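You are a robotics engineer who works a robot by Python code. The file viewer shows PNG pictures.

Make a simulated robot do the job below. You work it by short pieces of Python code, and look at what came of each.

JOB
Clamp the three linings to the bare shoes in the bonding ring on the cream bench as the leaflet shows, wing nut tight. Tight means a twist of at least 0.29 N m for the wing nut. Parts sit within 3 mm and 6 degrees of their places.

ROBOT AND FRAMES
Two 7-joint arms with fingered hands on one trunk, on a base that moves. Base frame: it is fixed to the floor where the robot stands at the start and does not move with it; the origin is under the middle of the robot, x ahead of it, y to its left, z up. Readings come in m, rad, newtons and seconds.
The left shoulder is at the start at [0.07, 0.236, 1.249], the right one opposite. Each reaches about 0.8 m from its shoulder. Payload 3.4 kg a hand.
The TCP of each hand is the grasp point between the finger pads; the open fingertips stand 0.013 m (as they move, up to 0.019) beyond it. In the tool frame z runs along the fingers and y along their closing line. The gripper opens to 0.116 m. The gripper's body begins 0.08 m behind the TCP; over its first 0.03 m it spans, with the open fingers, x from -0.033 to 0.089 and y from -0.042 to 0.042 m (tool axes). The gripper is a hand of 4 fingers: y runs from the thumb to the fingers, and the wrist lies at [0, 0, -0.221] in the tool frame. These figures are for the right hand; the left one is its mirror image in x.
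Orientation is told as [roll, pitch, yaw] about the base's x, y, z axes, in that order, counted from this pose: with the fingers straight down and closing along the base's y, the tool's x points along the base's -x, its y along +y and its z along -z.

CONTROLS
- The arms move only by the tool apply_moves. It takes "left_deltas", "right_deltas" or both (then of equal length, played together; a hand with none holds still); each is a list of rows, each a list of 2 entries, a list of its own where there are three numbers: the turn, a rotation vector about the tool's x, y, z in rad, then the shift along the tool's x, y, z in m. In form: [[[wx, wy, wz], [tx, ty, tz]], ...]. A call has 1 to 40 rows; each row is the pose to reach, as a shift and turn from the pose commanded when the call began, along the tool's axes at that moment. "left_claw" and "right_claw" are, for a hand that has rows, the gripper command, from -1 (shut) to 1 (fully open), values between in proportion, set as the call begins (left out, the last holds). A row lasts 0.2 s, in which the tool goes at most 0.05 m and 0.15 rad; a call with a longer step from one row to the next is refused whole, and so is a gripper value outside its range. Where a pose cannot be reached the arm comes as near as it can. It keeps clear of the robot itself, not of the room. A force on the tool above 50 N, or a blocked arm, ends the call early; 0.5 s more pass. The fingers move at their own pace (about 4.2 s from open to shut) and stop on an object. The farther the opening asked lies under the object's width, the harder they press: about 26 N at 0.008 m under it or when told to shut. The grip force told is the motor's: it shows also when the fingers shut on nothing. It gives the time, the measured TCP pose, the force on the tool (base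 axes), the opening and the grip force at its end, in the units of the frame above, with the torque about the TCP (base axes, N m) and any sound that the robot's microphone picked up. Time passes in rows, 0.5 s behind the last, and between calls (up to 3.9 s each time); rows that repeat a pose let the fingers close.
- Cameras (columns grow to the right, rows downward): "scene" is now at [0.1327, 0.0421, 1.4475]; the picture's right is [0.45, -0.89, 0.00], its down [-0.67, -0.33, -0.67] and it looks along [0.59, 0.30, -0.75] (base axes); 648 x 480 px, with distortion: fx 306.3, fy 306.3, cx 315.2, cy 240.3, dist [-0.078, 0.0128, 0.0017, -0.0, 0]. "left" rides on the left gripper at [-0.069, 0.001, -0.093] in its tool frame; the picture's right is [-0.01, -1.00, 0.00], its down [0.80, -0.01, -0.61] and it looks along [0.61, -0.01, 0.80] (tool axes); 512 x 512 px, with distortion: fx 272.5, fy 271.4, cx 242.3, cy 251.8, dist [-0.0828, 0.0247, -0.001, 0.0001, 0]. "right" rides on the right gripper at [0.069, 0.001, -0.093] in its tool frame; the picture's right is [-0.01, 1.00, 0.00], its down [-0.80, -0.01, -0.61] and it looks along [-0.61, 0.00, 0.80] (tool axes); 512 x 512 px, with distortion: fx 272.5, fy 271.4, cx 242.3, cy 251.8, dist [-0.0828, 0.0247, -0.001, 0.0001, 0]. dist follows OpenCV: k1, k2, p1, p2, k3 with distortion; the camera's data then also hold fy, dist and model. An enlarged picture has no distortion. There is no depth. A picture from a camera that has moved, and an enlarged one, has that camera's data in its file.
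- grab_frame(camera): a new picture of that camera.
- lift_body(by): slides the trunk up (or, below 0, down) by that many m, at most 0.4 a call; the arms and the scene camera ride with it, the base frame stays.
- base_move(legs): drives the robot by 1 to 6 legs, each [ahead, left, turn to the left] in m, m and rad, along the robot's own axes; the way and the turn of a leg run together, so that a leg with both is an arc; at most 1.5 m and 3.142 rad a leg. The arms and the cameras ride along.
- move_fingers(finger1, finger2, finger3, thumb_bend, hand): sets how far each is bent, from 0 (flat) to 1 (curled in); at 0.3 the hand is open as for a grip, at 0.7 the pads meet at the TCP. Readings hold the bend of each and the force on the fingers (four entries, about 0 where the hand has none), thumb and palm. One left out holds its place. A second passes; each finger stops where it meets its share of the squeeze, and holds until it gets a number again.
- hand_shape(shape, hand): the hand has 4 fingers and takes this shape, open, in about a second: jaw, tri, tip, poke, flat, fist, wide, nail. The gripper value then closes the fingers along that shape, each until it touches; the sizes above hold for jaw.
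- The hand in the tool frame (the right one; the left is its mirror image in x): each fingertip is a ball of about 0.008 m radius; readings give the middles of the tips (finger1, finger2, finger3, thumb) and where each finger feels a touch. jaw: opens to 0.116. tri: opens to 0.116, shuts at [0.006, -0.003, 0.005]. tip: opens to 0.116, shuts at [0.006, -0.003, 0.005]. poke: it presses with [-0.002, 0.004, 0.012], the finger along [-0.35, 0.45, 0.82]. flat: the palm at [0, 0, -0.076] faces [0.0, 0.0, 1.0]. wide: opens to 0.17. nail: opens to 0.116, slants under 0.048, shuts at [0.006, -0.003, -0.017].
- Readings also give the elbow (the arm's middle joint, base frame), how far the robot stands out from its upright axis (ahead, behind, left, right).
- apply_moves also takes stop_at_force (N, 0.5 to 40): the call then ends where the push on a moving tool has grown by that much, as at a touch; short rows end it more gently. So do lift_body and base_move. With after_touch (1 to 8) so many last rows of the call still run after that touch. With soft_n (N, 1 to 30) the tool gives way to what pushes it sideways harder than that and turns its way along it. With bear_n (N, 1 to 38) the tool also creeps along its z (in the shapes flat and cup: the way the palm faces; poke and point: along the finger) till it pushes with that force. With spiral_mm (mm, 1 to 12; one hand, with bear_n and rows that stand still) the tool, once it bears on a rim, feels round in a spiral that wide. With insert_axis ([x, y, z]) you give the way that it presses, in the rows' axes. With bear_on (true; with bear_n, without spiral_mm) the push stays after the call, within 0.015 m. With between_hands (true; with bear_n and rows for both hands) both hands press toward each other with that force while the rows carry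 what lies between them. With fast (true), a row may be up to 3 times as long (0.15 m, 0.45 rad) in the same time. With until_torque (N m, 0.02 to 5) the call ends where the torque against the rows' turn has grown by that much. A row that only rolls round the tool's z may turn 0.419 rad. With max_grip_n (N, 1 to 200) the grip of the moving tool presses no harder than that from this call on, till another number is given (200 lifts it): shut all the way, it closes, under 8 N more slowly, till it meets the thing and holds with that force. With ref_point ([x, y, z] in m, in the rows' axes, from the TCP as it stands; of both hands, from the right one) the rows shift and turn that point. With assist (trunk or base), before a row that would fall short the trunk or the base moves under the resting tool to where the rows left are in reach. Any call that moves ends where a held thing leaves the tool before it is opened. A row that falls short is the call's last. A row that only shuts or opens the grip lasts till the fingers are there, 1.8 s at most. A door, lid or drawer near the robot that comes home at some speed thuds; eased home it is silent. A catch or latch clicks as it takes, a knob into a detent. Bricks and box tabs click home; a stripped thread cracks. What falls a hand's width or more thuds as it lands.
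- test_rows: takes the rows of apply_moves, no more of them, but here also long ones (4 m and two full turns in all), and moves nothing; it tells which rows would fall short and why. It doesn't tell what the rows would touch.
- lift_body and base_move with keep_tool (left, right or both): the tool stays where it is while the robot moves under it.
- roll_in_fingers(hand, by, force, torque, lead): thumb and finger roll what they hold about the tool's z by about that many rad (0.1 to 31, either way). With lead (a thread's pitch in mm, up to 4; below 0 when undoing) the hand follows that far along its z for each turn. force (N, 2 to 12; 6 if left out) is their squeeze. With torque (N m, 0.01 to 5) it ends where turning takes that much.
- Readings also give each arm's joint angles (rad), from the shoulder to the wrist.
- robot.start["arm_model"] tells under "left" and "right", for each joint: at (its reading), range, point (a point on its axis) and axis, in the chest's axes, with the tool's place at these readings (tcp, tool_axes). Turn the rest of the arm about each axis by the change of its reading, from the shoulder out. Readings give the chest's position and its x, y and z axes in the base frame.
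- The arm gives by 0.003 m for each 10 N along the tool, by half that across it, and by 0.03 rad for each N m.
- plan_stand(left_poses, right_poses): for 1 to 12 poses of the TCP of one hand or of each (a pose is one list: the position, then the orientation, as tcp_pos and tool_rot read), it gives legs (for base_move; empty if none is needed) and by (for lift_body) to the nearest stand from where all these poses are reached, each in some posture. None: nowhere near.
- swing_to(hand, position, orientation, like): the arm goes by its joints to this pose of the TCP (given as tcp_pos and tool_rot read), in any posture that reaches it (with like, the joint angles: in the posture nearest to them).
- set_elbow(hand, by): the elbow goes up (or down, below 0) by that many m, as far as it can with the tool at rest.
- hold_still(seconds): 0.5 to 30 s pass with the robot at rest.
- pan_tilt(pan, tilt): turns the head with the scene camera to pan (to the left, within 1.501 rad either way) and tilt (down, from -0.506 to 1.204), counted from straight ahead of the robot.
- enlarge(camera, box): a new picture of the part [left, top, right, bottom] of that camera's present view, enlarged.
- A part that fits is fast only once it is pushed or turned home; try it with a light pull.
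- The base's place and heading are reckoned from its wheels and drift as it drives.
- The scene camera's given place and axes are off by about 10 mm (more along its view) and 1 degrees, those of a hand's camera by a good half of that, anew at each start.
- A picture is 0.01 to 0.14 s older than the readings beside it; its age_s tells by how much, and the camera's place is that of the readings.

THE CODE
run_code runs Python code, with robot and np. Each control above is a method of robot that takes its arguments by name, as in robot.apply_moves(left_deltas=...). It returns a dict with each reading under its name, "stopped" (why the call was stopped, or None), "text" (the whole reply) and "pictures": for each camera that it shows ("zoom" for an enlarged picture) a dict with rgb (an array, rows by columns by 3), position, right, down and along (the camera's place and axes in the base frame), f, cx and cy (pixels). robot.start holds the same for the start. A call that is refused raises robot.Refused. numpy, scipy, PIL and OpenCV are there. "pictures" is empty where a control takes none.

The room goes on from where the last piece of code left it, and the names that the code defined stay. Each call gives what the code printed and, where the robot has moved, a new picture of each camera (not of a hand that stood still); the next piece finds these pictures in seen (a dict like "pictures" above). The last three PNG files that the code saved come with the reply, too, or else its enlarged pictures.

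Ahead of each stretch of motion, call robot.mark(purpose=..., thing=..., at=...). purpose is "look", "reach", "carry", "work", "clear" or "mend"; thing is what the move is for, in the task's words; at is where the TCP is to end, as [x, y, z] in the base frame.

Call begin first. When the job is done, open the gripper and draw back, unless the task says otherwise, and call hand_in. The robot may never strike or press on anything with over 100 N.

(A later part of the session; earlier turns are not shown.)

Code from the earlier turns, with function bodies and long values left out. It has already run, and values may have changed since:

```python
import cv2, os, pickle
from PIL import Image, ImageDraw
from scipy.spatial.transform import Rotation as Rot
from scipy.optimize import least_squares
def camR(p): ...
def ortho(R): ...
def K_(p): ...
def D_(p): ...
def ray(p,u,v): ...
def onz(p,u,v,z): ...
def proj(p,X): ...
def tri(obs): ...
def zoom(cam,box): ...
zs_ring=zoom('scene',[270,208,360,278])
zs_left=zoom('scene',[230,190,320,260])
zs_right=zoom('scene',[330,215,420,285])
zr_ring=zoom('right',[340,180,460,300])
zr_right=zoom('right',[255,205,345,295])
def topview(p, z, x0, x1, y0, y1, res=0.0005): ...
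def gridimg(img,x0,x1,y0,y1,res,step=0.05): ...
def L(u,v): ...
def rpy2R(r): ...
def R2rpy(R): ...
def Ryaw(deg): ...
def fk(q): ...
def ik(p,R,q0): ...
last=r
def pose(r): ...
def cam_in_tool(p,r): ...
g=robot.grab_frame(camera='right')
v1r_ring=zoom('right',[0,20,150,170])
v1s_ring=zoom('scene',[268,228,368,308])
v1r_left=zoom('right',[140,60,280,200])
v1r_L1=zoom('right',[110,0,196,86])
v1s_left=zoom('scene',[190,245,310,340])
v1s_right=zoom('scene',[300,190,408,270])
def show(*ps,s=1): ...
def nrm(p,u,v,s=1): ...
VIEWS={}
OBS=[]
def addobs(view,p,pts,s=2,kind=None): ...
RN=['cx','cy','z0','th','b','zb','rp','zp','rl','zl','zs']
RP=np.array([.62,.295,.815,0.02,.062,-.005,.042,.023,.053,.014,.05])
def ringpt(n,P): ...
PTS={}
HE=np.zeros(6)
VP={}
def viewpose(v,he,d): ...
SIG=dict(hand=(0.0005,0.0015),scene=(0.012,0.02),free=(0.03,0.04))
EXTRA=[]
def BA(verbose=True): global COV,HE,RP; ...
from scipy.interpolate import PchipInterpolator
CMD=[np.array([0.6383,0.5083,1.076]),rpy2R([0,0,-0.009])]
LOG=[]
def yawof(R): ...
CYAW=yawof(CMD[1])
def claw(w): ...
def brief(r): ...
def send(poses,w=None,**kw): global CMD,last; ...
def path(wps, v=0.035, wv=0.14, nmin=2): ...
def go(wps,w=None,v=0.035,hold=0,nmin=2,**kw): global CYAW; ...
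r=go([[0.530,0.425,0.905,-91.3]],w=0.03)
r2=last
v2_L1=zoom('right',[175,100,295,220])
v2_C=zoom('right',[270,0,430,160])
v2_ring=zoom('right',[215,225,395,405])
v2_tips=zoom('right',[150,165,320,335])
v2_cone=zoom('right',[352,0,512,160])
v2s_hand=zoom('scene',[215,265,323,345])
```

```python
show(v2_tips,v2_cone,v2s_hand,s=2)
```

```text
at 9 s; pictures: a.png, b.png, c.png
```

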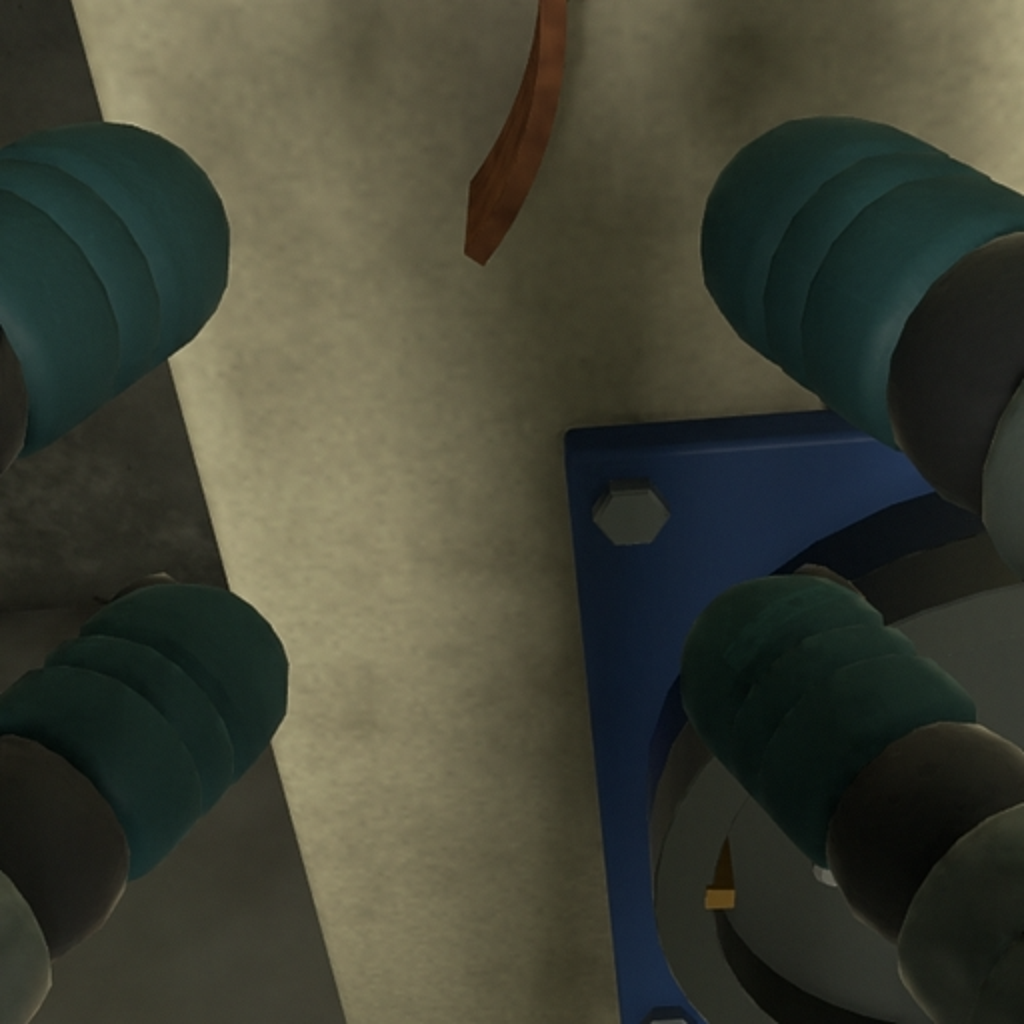

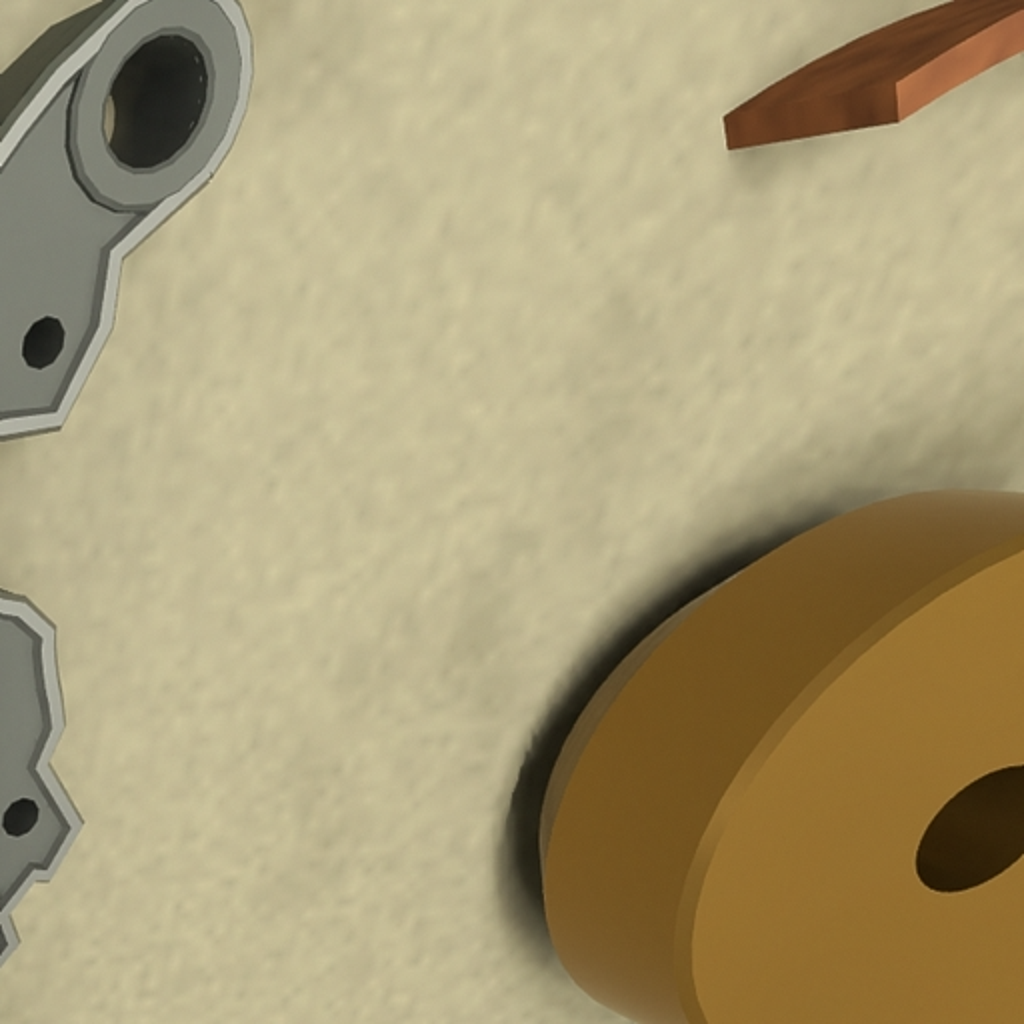

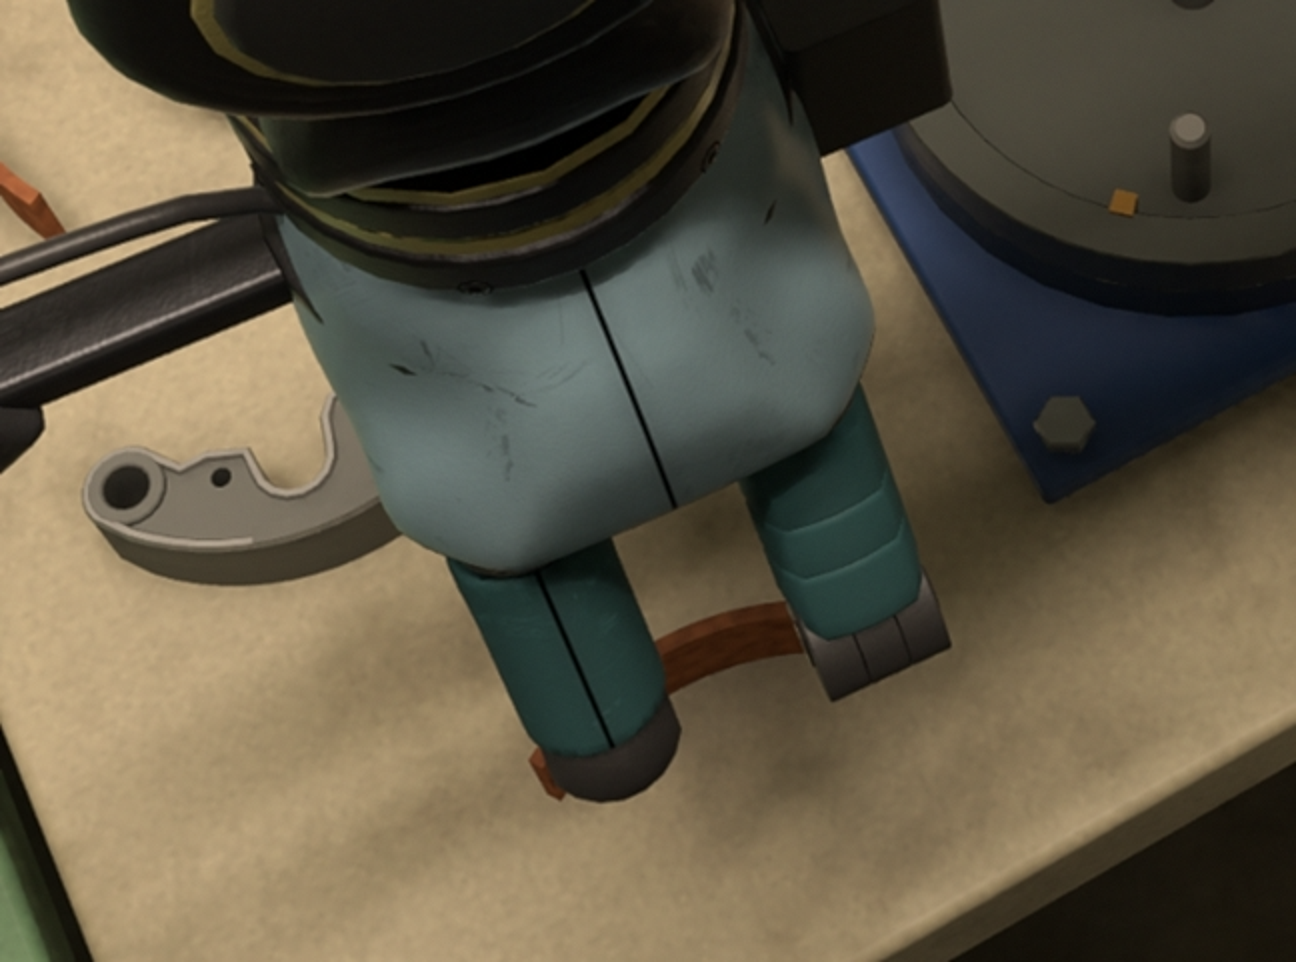

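```python
addobs('r2',v2_L1,dict(L1_li=(410,165),L1_lo=(442,139),L1_lob=(451,90),L1_ri=(446,912),L1_ro=(473,930)))
addobs('r2',v2_C,dict(C_hole=(654,98),C_h1=(541,339),C_h2=(518,813),C_h3=(410.5,834)))
addobs('r2',v2_ring,dict(bFL=(223.5,144),bFR=(258,619),l176=(304.5,495),l257=(524.5,670),A_hole=(389,961),A_h1=(421.5,927),A_h2=(428,846.5),A_h3=(474,845)))
addobs('r2',v2_cone,dict(L3_ni=(898,122),L3_no=(895,82),L3_nob=(724,117)))
OBS[:]=[o for o in OBS if o[1]!='fstud']
CT=np.array([0.0683,0.0015,-0.0932]); CR=ortho(np.array([[-0.0099,-0.795,-0.6066],[1,-0.0083,-0.0054],[-0.0007,-0.6066,0.795]]))
tipsil={3:[(105,122),(160,136),(200,168),(222,205),(230,245),(222,295),(195,338)],
0:[(830,117),(780,127),(738,157),(710,195),(701,235),(707,290),(735,335)],
2:[(200,584),(235,592),(268,622),(288,665),(286,705),(270,745)],
1:[(770,576),(735,586),(700,618),(682,660),(683,700),(697,732)]}
TIPOBS=[]
tipsv=np.array([[.019,.0228,.0042],[-.019,.0228,.0042],[-.019,-.0228,.0042],[.019,-.0228,.0042]])
for i,ps in tipsil.items():
    for u,v in ps: TIPOBS.append((tipsv[i],nrm(v2_tips,u,v,2)))
def camtool(he): return CT+CR@he[:3],CR@Rot.from_rotvec(he[3:]).as_matrix()
def tipres(he):
    t,R=camtool(he); out=[]
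    for c,q in TIPOBS:
        d=R@np.r_[q,1];d/=np.linalg.norm(d); out.append(np.linalg.norm(np.cross(c-t,d)))
    return np.array(out)
BA(); print(tipres(HE)*1e3)
def tipterm(P,he,X):
    d=tipres(he); return np.r_[(d-d.mean())/0.001,(d.mean()-0.008)/0.0004]
EXTRA[:]=[tipterm]
BA(); print(tipres(HE)*1e3)
for n in PTS: print(n,PTS[n])
```

```text
rms px 0.3370236626915286 []
{'cx': (0.6108, 0.0018), 'cy': (0.2922, 0.0014), 'z0': (0.8224, 0.0049), 'th': (0.0542, 0.0076), 'b': (0.0618, 0.0003), 'zb': (-0.0093, 0.0003), 'rp': (0.0416, 0.0002), 'zp': (0.0232, 0.0003), 'rl': (0.0526, 0.0003), 'zl': (0.0125, 0.0003), 'zs': (0.0502, 0.0004)}
HE [0.0043 0.0024 0.0022 0.0084 0.0067 0.0053] [0.0007 0.0029 0.0037 0.0016 0.0048 0.0061]
r1 [ 0.      0.     -0.     -0.0001  0.0004  0.0004]
s1 [ 0.0014 -0.0017  0.0008  0.0075 -0.0004 -0.0039]
s0 [-0.0048 -0.0079  0.0027  0.0057  0.0073  0.0031]
r0 [-0.0042 -0.0039  0.0019  0.004   0.0109  0.0047]
r2 [-0.     -0.      0.     -0.0002 -0.0004 -0.0004]
[ 4.9954  5.1844  5.9779  6.9279  7.8961  9.1215 10.2289  4.8448  4.5834  5.2174  6.5178  7.608   9.22   10.5012  4.4038  4.7462  5.6772  7.4239  8.7608
 10.2121  4.4158  4.5309  5.6256  7.3405  8.8093  9.8777]
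rms px 0.33776030932120965 []
{'cx': (0.6103, 0.001), 'cy': (0.2925, 0.0013), 'z0': (0.8173, 0.0017), 'th': (0.0535, 0.0049), 'b': (0.0618, 0.0003), 'zb': (-0.0093, 0.0003), 'rp': (0.0415, 0.0002), 'zp': (0.0232, 0.0003), 'rl': (0.0525, 0.0002), 'zl': (0.0125, 0.0003), 'zs': (0.0502, 0.0004)}
HE [ 0.0041 -0.0012  0.0061  0.0083  0.0065  0.006 ] [0.0004 0.0004 0.0011 0.0016 0.0034 0.0038]
r1 [ 0.0001  0.0003 -0.      0.0002  0.0002  0.0004]
s1 [ 0.0013 -0.0012 -0.0048  0.0074 -0.0004 -0.0046]
s0 [-0.0051 -0.0069 -0.0029  0.0056  0.0073  0.0024]
r0 [-0.0046 -0.0031 -0.0034  0.0039  0.0109  0.004 ]
r2 [-0.0001 -0.0003  0.0001 -0.0002 -0.0002 -0.0004]
[7.5339 7.7535 7.8741 7.9439 7.9601 8.0123 8.1163 7.1822 7.2231 7.293  7.6193 7.7416 8.0977 8.3741 8.1421 8.2024 7.8187 7.6556 7.4244 7.511  8.1167 8.0812
 7.8279 7.7315 7.6584 7.5656]
A_h1 [0.5939 0.1083 0.8152]
A_h2 [0.5922 0.1481 0.8153]
A_h3 [0.6032 0.1484 0.8154]
A_hole [0.5865 0.0936 0.8167]
B_h1 [0.6704 0.1006 0.8151]
B_h2 [0.7096 0.1088 0.815 ]
B_h3 [0.7116 0.098  0.8149]
B_hole [0.655  0.1053 0.8158]
C_h1 [0.6006 0.4902 0.8153]
C_h2 [0.6073 0.4509 0.8154]
C_h3 [0.5965 0.4492 0.8152]
C_hole [0.6058 0.5057 0.8166]
L1_li [0.5261 0.4576 0.8156]
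L1_lo [0.5284 0.4592 0.8157]
L1_lob [0.5285 0.4593 0.797 ]
L1_ri [0.5248 0.3979 0.8158]
L1_ro [0.527  0.3965 0.8166]
L3_fi [0.7265 0.4988 0.8178]
L3_fo [0.7285 0.501  0.8171]
L3_ni [0.6677 0.5025 0.8169]
L3_no [0.6664 0.505  0.8166]
L3_nob [0.6665 0.5048 0.7965]
cone [0.6936 0.4502 0.8311]
at 9 s; pictures: none, as the robot has not moved
```

```python
def cal(p):
    q=dict(p); R=ortho(camR(p)); q['position']=np.array(p['position'])+R@HE[:3]; R=R@Rot.from_rotvec(HE[3:]).as_matrix()
    q['right'],q['down'],q['along']=R.T; return q
def intool(p):
    q=dict(p); t,R=camtool(HE); q['position']=t; q['right'],q['down'],q['along']=R.T; return q
def tcp_from_cam(p):
    R=ortho(camR(p))@CR.T; return np.array(p['position'])-R@CT,R
r=go([[0.5327,0.4278,0.85,-91.3],[0.5327,0.4278,0.817,-91.3]],w=0.02,v=0.025)
print(tcp_from_cam(robot.grab_frame(camera='right')['pictures']['right']))
v3=zoom('right',[110,110,350,350]); show(v3,s=2)
```

```text
t 10.6 stop None pos [0.533, 0.4255, 0.82] rot [-0.004, -0.006, -1.591] F [-0.3, 0.0, 0.4] T [0.0, 0.02, -0.03] open 0.0191 grip 0.0 ff [0.1, 0.0, 0.0, 0.1, 0.0, 0.0]
   tips [[0.0194, 0.018, 0.005], [-0.0193, 0.0176, 0.0045], [-0.0189, -0.0178, 0.0054], [0.019, -0.0179, 0.0042]] q [0.874, 0.466, -1.532, 1.855, 0.895, -1.487, 1.421]
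    {"right joints allow a turn about the tool's z of": [2.443, -4.712]}
   meas-cmd mm [ 0.3 -2.3  3. ] mrad [-5.9128  4.1277  2.4736]
(array([0.5323, 0.4254, 0.8194]), array([[ 0.0207,  0.9998, -0.0042],
       [ 0.9998, -0.0207, -0.0053],
       [-0.0053, -0.0041, -1.    ]]))
at 11 s; pictures: scene, right, a.png
```

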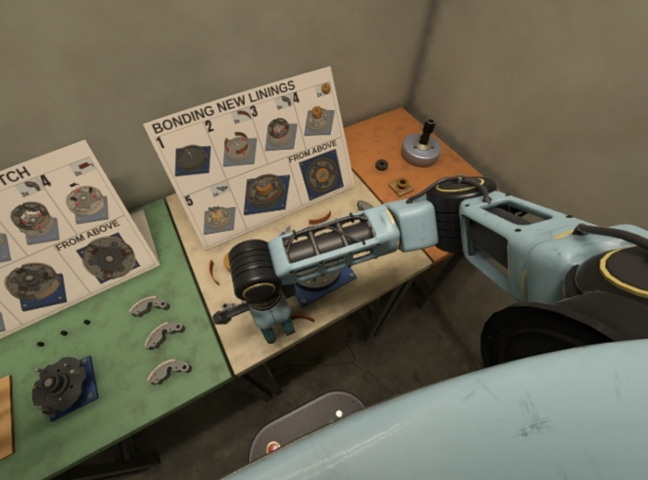

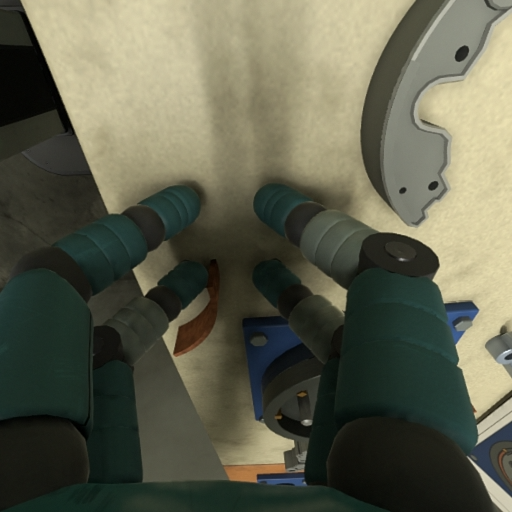

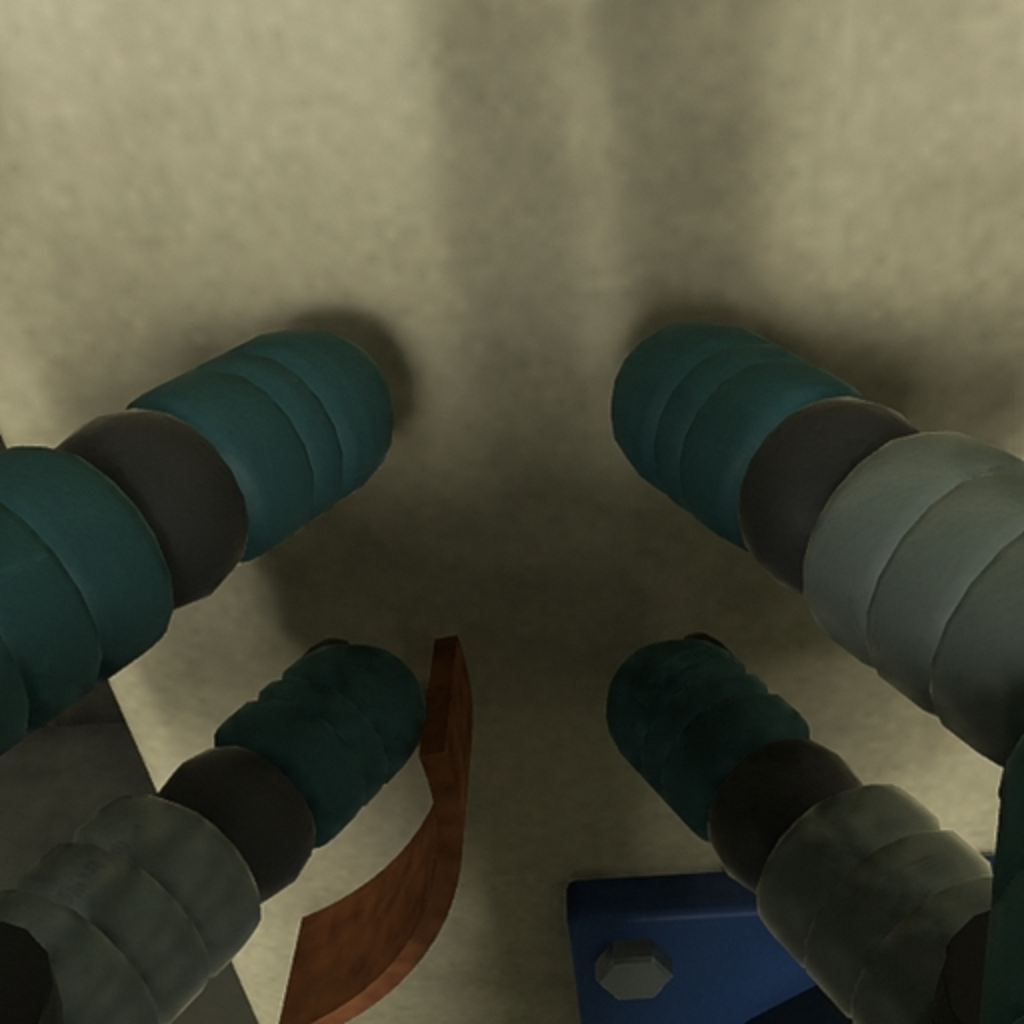

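```python
print(last['text'])
V3=dict(seen); r3=last
def overlay(p,pts,s=2,col=(255,0,0),im=None,rad=3):
    if im is None: im=Image.fromarray(p['rgb']).resize((p['rgb'].shape[1]*s,p['rgb'].shape[0]*s),Image.BICUBIC)
    d=ImageDraw.Draw(im)
    for u,v in (proj(p,pts)+.5)*s-.5: d.ellipse([u-rad,v-rad,u+rad,v+rad],outline=col)
    return im
RNAMES=['bFL','bBL','bBR','bFR','p30','p150','p270','stud','l17','l56','l137','l176','l257','l296']
im=overlay(cal(seen['right']),list(PTS.values())+[ringpt(n,RP) for n in RNAMES])
v3_L=zoom('right',[150,240,350,440])
v3_s=zoom('scene',[235,285,343,365])
v3_C=zoom('right',[330,30,512,230])
def gam(p,g=0.6): return (255*(p['rgb']/255.)**g).astype(np.uint8)
show(im,Image.fromarray(gam(v3_L)).resize((1024,1024),Image.BICUBIC),Image.fromarray(v3_s['rgb']).resize((1296,962),Image.BICUBIC))
```

```text
time: 10.6
left_tcp_pos: [0.5277, 0.8459, 1.0623]
left_tool_rot: [0.0, 0.002, -0.008]
left_contact_force: [0.3, -0.2, 0.4]
left_wrist_torque: [0.03, 0.02, -0.04]
left_opening: 0.116
left_grasp_force: 0.1
left_shape: jaw
left_bend: [0.3, 0.3, 0.3, 0.3]
left_finger forces: [0.0, 0.0, 0.0, 0.1, 0.0, 0.0]
left_fingertips: [[-0.0192, 0.0655, 0.005], [0.0186, 0.0657, 0.0051], [0.0189, -0.0661, 0.0047], [-0.0186, -0.0663, 0.0051]]
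left_joint angles: [-0.201, 1.196, 0.496, 2.265, 1.45, -2.012, 2.108]
left_elbow: [0.2736, 0.9635, 1.1584]
right_tcp_pos: [0.533, 0.4255, 0.82]
right_tool_rot: [-0.004, -0.006, -1.591]
right_contact_force: [-0.3, 0.0, 0.4]
right_wrist_torque: [0.0, 0.02, -0.03]
right_opening: 0.0191
right_grasp_force: 0.0
right_shape: jaw
right_bend: [0.63, 0.63, 0.63, 0.63]
right_finger forces: [0.1, 0.0, 0.0, 0.1, 0.0, 0.0]
right_fingertips: [[0.0194, 0.018, 0.005], [-0.0193, 0.0176, 0.0045], [-0.0189, -0.0178, 0.0054], [0.019, -0.0179, 0.0042]]
right_joint angles: [0.874, 0.466, -1.532, 1.855, 0.895, -1.487, 1.421]
right_elbow: [0.4584, 0.1331, 1.0852]
right joints allow a turn about the tool's z of: [2.443, -4.712]
trunk travel left (down, up): [-0.756, 0.184]
robot x, y, heading: [0.1928, 0.4675, -0.01]
stands out: [0.426, 0.263, 0.57, 0.388]
chest position: [0.1959, 0.4692, 1.2485]
chest axes: [[1.0, -0.0097, -0.0019], [0.0097, 1.0, -0.0012], [0.0019, 0.0012, 1.0]]
head pan, tilt: [-0.45, 1.002]
at 11 s; pictures: a.png, b.png, c.png
```

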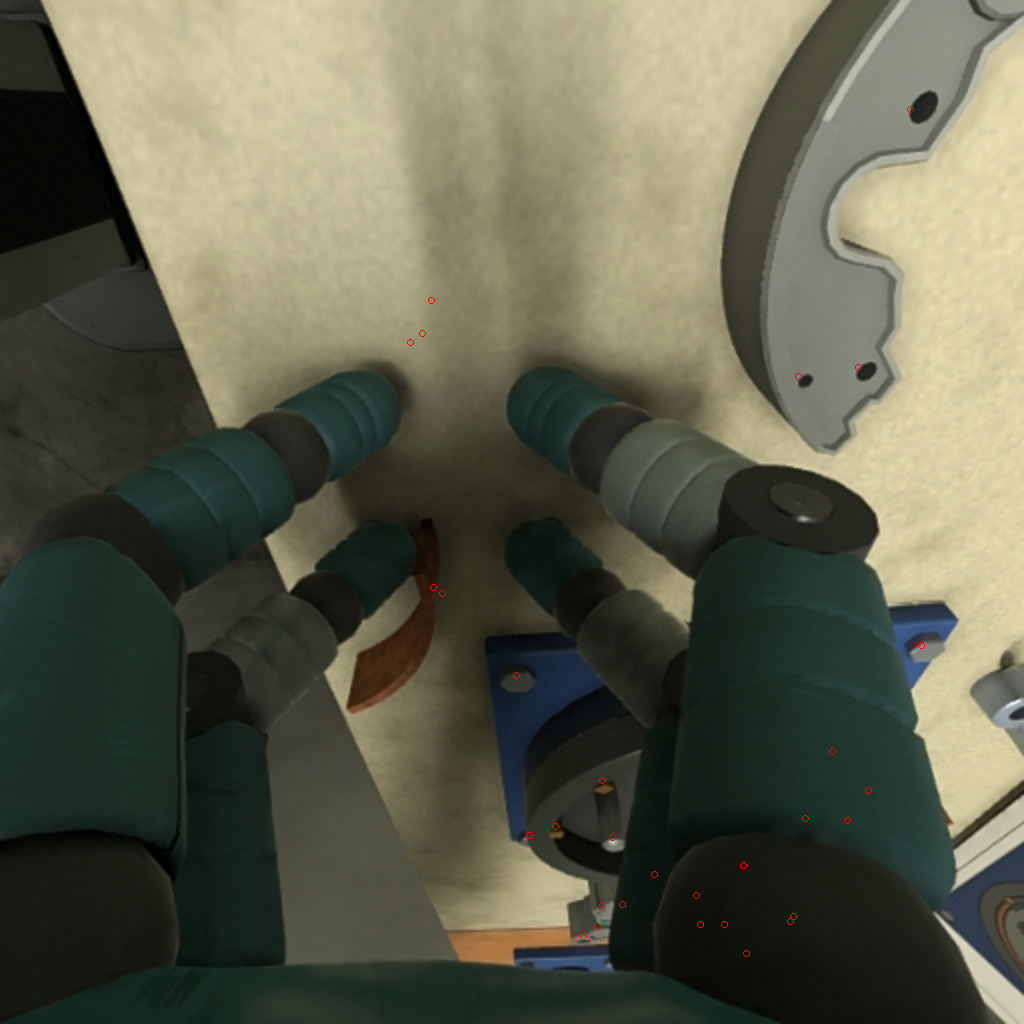

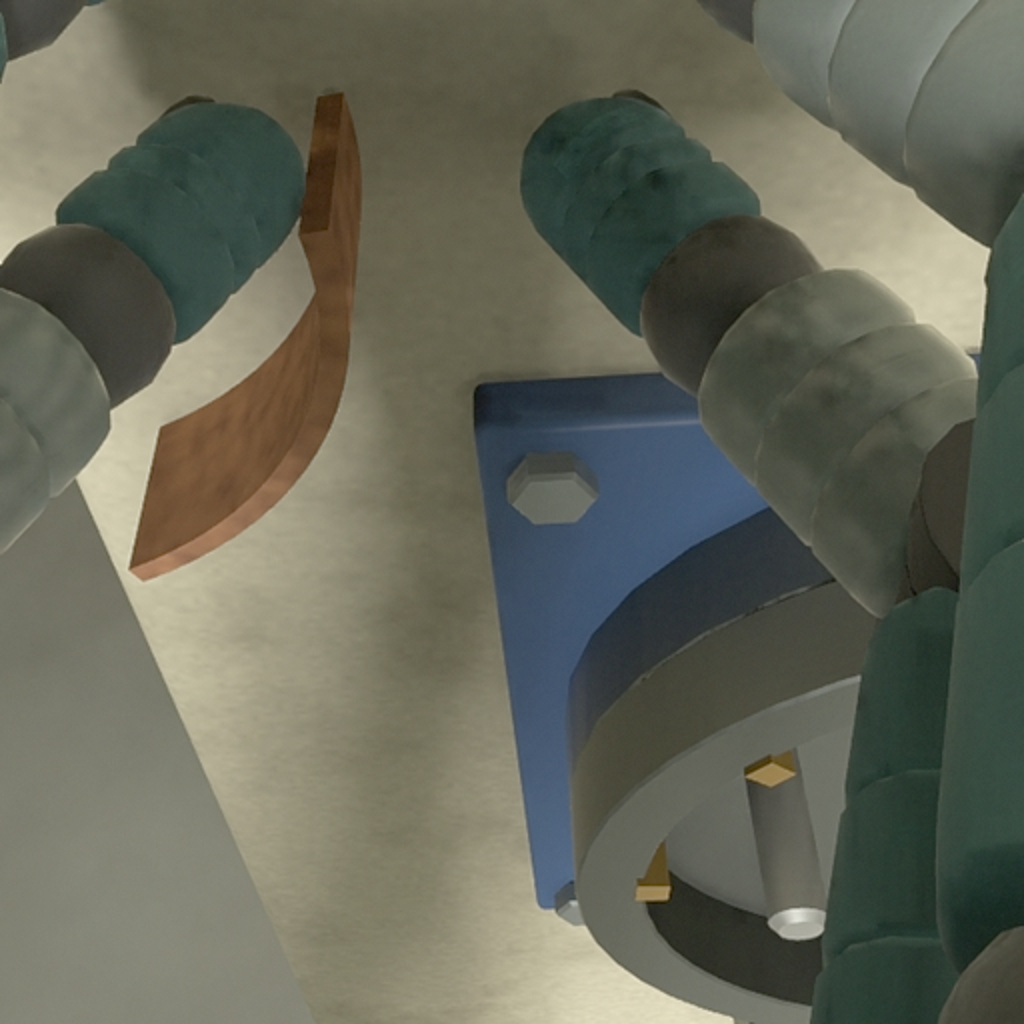

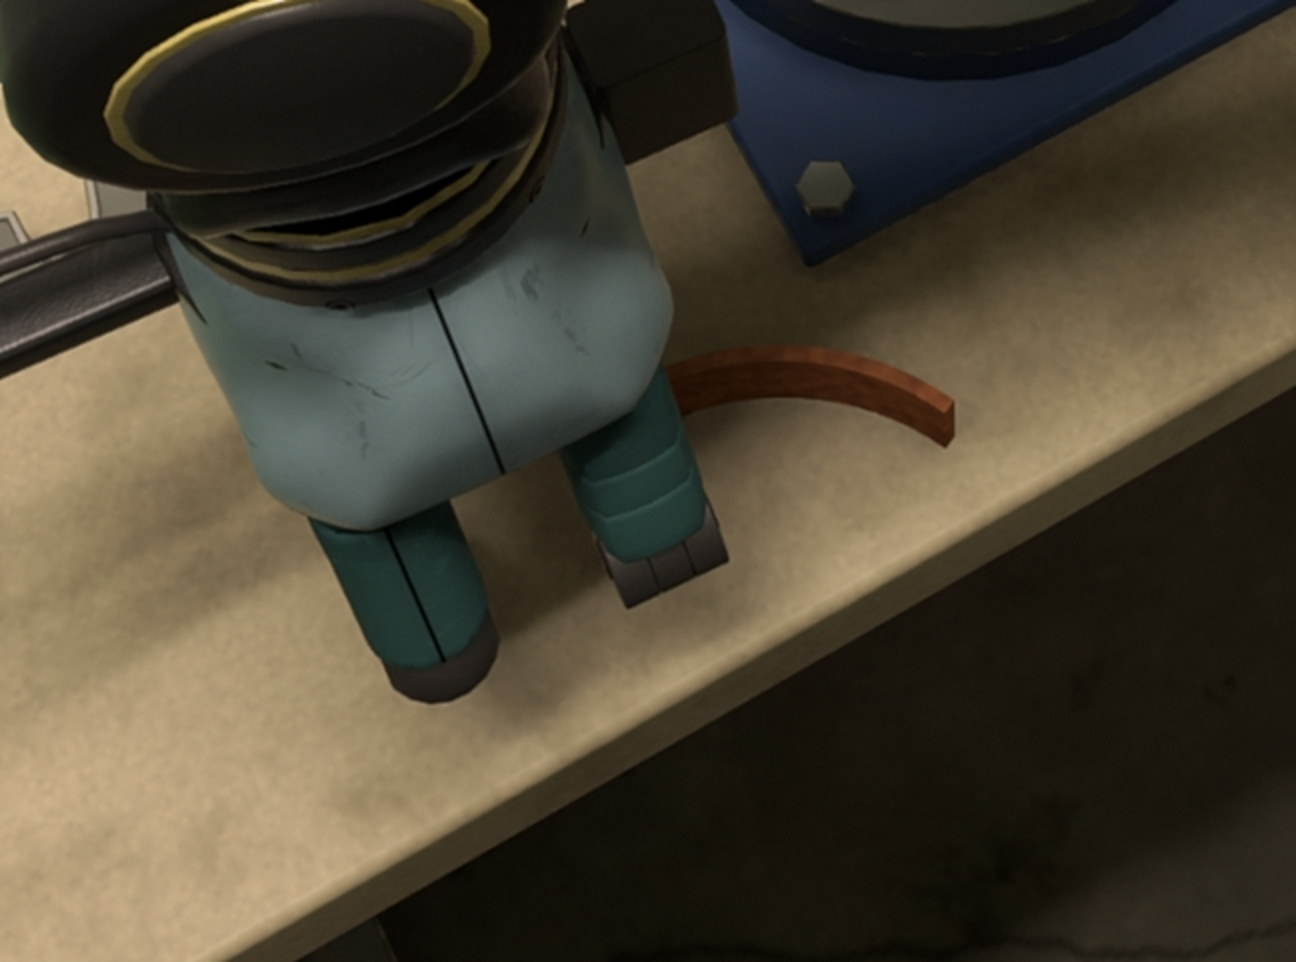

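```python
v3_far=zoom('right',[400,280,512,392])
show(v3_C,v3_far,s=2)
print(tcp_from_cam(seen['right']), tcp_from_cam(v3_C))
for rr in (r2,r3):
    p,R,_=fk(np.array(rr['right_joint angles'])); A=np.array(rr['chest axes']).T
    print(A@p+rr['chest position'],rr['right_tcp_pos'],R2rpy(ortho(A@R)),rr['right_tool_rot'])
```

```text
(array([0.5323, 0.4254, 0.8194]), array([[ 0.0207,  0.9998, -0.0042],
       [ 0.9998, -0.0207, -0.0053],
       [-0.0053, -0.0041, -1.    ]])) (array([0.5323, 0.4254, 0.8194]), array([[ 0.0207,  0.9998, -0.0042],
       [ 0.9998, -0.0207, -0.0053],
       [-0.0053, -0.0041, -1.    ]]))
[0.5293 0.4221 0.9062] [0.5306, 0.4246, 0.9058] [ 0.0015 -0.0024 -1.5921] [-0.002, -0.004, -1.591]
[0.5318 0.423  0.8187] [0.533, 0.4255, 0.82] [ 0.0001 -0.0032 -1.5943] [-0.004, -0.006, -1.591]
at 11 s; pictures: a.png, b.png
```

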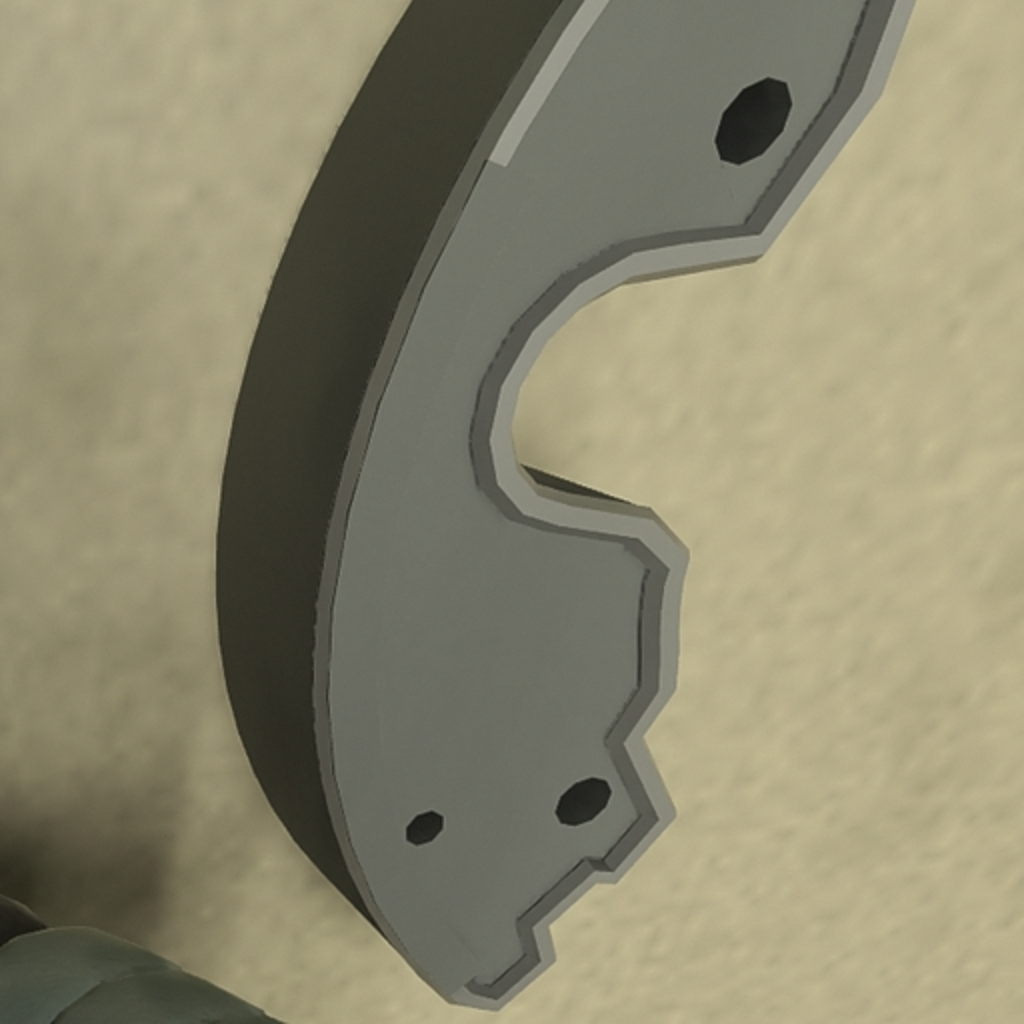

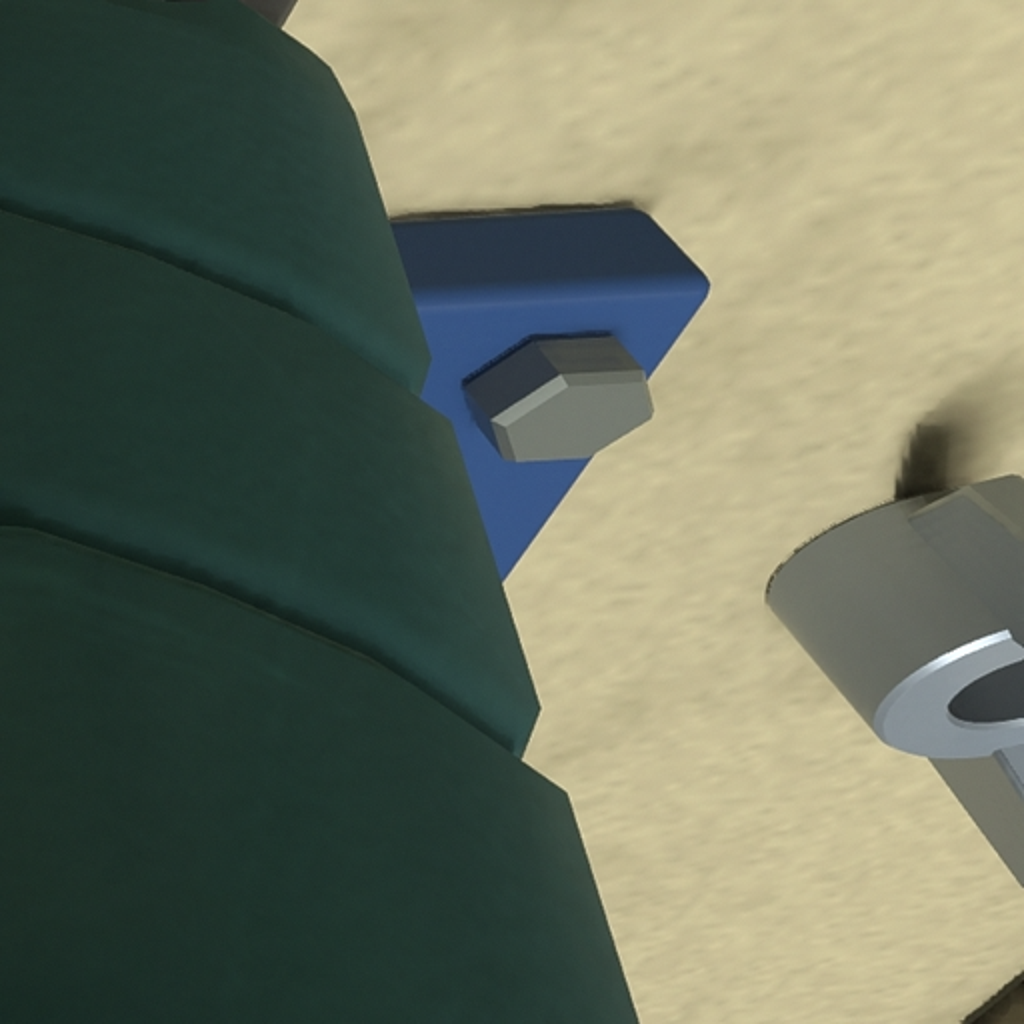

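```python
SIG['handloose']=(0.005,0.01)
def viewpose(v,he,d):
    V=VIEWS[v]; t,R=V['t'],V['R']
    if V['kind'].startswith('hand'): t=t+R@he[:3]; R=R@Rot.from_rotvec(he[3:]).as_matrix()
    return t+d[:3],Rot.from_rotvec(d[3:]).as_matrix()@R
addobs('r3',v3_C,dict(C_h1=(753,121),C_h2=(583,802),C_h3=(425,827.5)),kind='handloose')
addobs('r3',v3_far,dict(bBL=(579,423)))
addobs('r3',v3_L,dict(bFL=(552,500),l137=(770,772),l176=(653,893),p150=(797,928)))
BA()
def asview(p,v):
    q=dict(p); t,R=viewpose(v,HE,VP[v]); q['position']=t; q['right'],q['down'],q['along']=R.T; return q
def tcp_of(q):
    ct,cr=camtool(HE); R=camR(q)@cr.T; return q['position']-R@ct,R
t,R=tcp_of(asview(v3_L,'r3')); print(t,R2rpy(R))
pv=asview(v3_L,'r3'); ps=asview(v3_s,'s1')
h=lambda u,v:((u+.5)/2-.5,(v+.5)/2-.5)
print(tri([(pv,*h(129,569)),(ps,*h(945,409))]),tri([(pv,*h(144,581)),(ps,*h(954,400))]))
for uv in [(300,234),(328,231),(129,569),(144,581)]: print(onz(pv,*h(*uv),PTS['L1_lo'][2]))
for uv in [(317,97),(343,93),(160,427)]: print(onz(pv,*h(*uv),PTS['L1_lob'][2]))
```

```text
rms px 0.35069047233814316 []
{'cx': (0.6102, 0.001), 'cy': (0.2925, 0.0012), 'z0': (0.8174, 0.0017), 'th': (0.0534, 0.0049), 'b': (0.0618, 0.0003), 'zb': (-0.0092, 0.0003), 'rp': (0.0415, 0.0002), 'zp': (0.0232, 0.0003), 'rl': (0.0525, 0.0002), 'zl': (0.0124, 0.0003), 'zs': (0.0502, 0.0004)}
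HE [ 0.0041 -0.0012  0.0061  0.0082  0.006   0.0059] [0.0004 0.0004 0.0011 0.0016 0.0034 0.0038]
r1 [ 0.0001  0.0003 -0.0001  0.0003  0.0003  0.0004]
s1 [ 0.0012 -0.0012 -0.0048  0.0073 -0.0005 -0.0047]
s0 [-0.0053 -0.0069 -0.0031  0.0056  0.0071  0.0023]
r0 [-0.0048 -0.0033 -0.0035  0.0044  0.0107  0.004 ]
r2 [-0.0001 -0.0003  0.0001 -0.0003 -0.0002 -0.0004]
r3 [ 0.0003 -0.0005 -0.0022  0.0024  0.0042 -0.0007]
[0.5322 0.4251 0.817 ] [-0.0084 -0.003  -1.5921]
(array([0.4958, 0.3516, 0.8172]), [0.0002569755713570576, 0.00025697557135713597]) (array([0.4968, 0.3493, 0.8171]), [7.981262407922618e-05, 7.981262407926076e-05])
[0.5211 0.4038 0.8157]
[0.5238 0.4041 0.8157]
[0.4948 0.3495 0.8157]
[0.4961 0.3469 0.8157]
[0.5211 0.4052 0.797 ]
[0.5239 0.4056 0.797 ]
[0.4954 0.3517 0.797 ]
at 11 s; pictures: none, as the robot has not moved
```

```python
SIG['hand']=(0.0012,0.002); VIEWS['r3']['kind']='hand'
robot.mark(purpose='mend',thing='first lining, at its new place',at=[0.5146,0.3744,0.817])
r=go([[0.5315,0.424,0.842,-93],[0.516,0.379,0.845,-114],[0.5146,0.3755,0.833,-116],[0.5146,0.3755,0.8175,-116]],w=0.03,v=0.012)
v4=zoom('right',[110,110,350,350]); show(gam(v4),s=2)
```

```text
t 13.0 stop None pos [0.5125, 0.3745, 0.8187] rot [0.001, 0.0, -2.026] F [0.2, -0.1, -0.8] T [-0.03, 0.0, 0.02] open 0.0292 grip 0.1 ff [0.0, 0.1, 0.1, 0.1, 0.0, 0.0]
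   tips [[0.0185, 0.0226, 0.0046], [-0.0185, 0.0227, 0.0041], [-0.0188, -0.0223, 0.0046], [0.0189, -0.0226, 0.0049]] q [0.782, 0.66, -1.471, 2.023, 0.843, -1.489, 1.806]
    {"right joints allow a turn about the tool's z of": [2.269, -5.236]}
   meas-cmd mm [-2.1 -1.   1.2] mrad [-0.439  -0.8985 -1.4181]
at 13 s; pictures: scene, right, a.png
```

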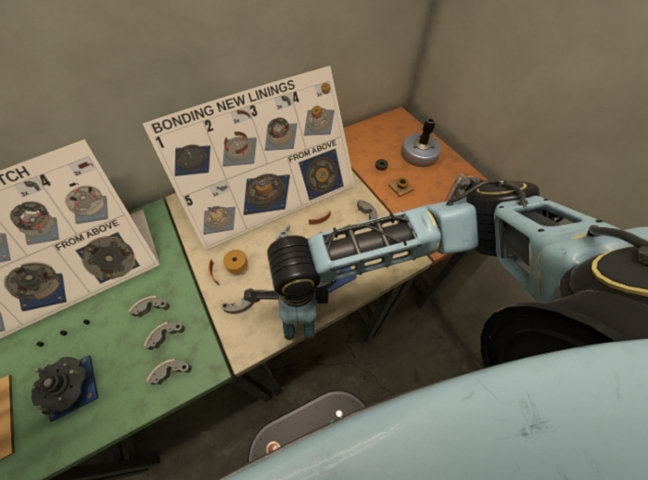

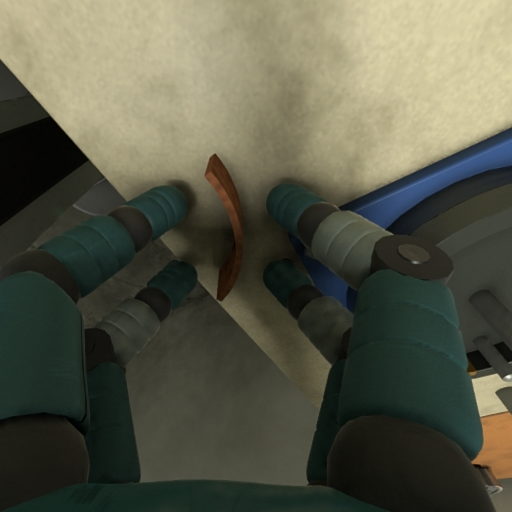

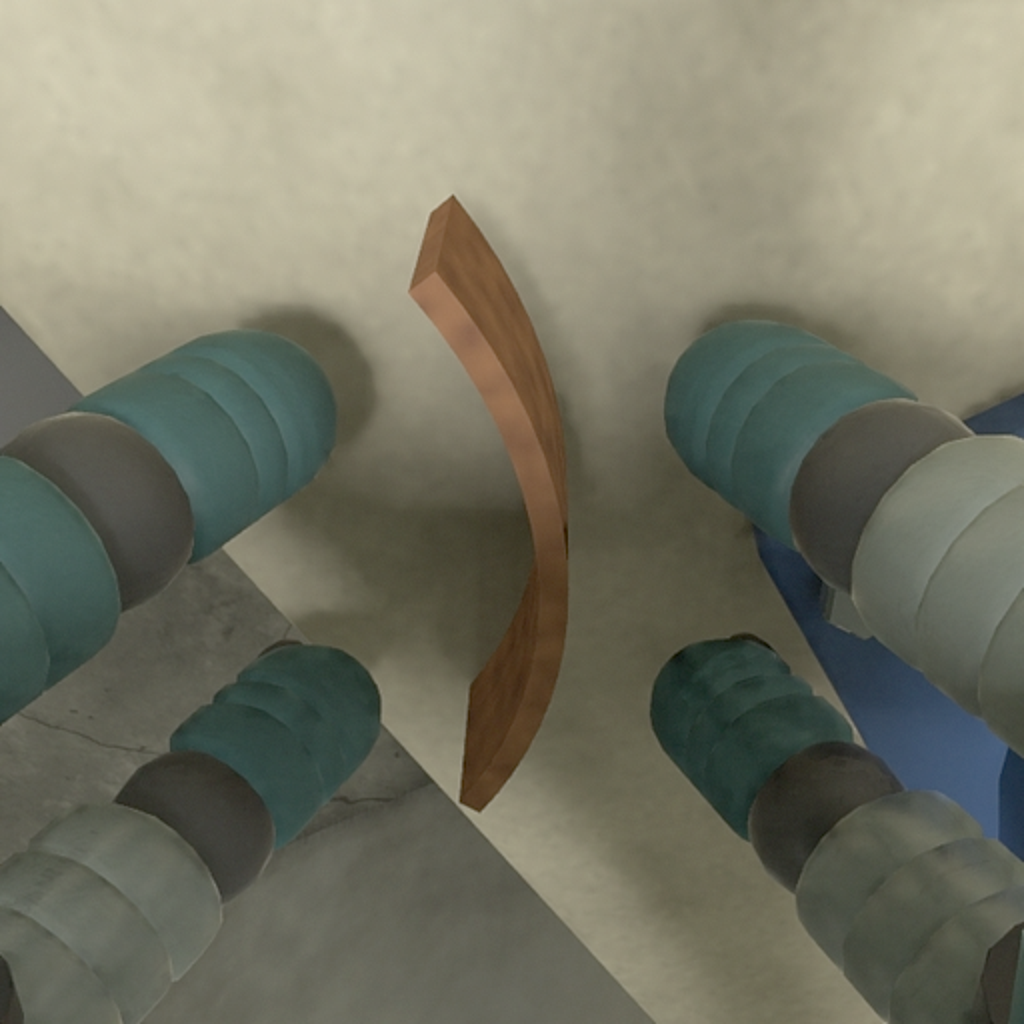

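```python
LRI,LRO,LA,LH=0.0500,0.0528,np.radians(36.4),0.019
def lpt(n,H=None):
    # n: e.g. '+it' : end (+x near camera / -x), inner/outer, top/bottom
    R=LRI if n[1]=='i' else LRO; s=1 if n[0]=='+' else -1
    return np.array([s*R*np.sin(LA),R*np.cos(LA)-0.0477,0 if n[2]=='t' else (H or LH)])
def fitlin(p,pts,s=2,flip=False,tilt_sd=0.05):
    q=intool(p); uv=(np.array(list(pts.values()),float)+.5)/s-.5
    def f(x):
        X=np.array([lpt(n,x[6]) for n in pts])*[1,-1 if flip else 1,1]
        return np.r_[(proj(q,Rot.from_rotvec(x[3:6]).apply(X)+x[:3])-uv).ravel()/0.5,x[3:5]/tilt_sd,(x[6]-LH)/0.0005]
    r=least_squares(f,np.r_[np.zeros(6),LH],x_scale=0.001); print('t mm',r.x[:3]*1e3,'rot deg',np.degrees(r.x[3:6]),'H',r.x[6],'res',np.abs(r.fun[:-3]).max()*.5); return r.x
x=fitlin(v4,{'+it':(409,291),'+ot':(436,271),'+ib':(431,212),'+ob':(453,195),'-it':(460,802),'-ot':(479,812),'-ib':(470,686)},tilt_sd=0.005)
```

```text
t mm [ 2.1543  0.8108 -0.0594] rot deg [-0.0218  0.1374  0.048 ] H 0.019714842306055212 res 0.5129260755094549
at 13 s; pictures: none, as the robot has not moved
```

```python
def here(dt=(0,0,0),dyaw=0,tool=None):
    p=CMD[0]+np.array(dt)
    if tool is not None: p=p+CMD[1]@np.array(tool)
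    return list(p)+[CYAW+dyaw]
robot.mark(purpose='reach',thing='first lining',at=here()[:3])
r=go([here(tool=[0.002,0.0008,-0.0007])],w=0,hold=4,max_grip_n=10)
v5=zoom('right',[110,110,350,350]); show(gam(v5),s=2)
```

```text
t 14.6 stop None pos [0.5145, 0.3759, 0.8185] rot [0.001, 0.001, -2.026] F [0.2, 0.4, -0.1] T [0.0, 0.01, 0.03] open 0.001 grip 10.1 ff [8.4, 9.4, 9.0, 0.0, 8.5, 0.0]
   tips [[0.0192, 0.0054, 0.0039], [-0.0194, 0.0072, 0.005], [-0.0189, -0.0067, 0.0044], [0.0176, -0.0083, 0.0043]] q [0.782, 0.656, -1.471, 2.018, 0.843, -1.487, 1.805]
    {'right_mean force': [0.06, 0.03, 0.19], 'right_touch': [[0.0175, 0.0007, 0.0038], [-0.0164, 0.0021, 0.005], [-0.021, -0.0023, 0.0048], [0.0203, -0.0026, 0.003]], "right joints allow a turn about the tool's z of": [2.269, -5.236]}
   meas-cmd mm [-1.6958 -1.0469  0.3   ] mrad [ 0.4595 -1.3375 -1.4186]
at 15 s; pictures: scene, right, a.png
```

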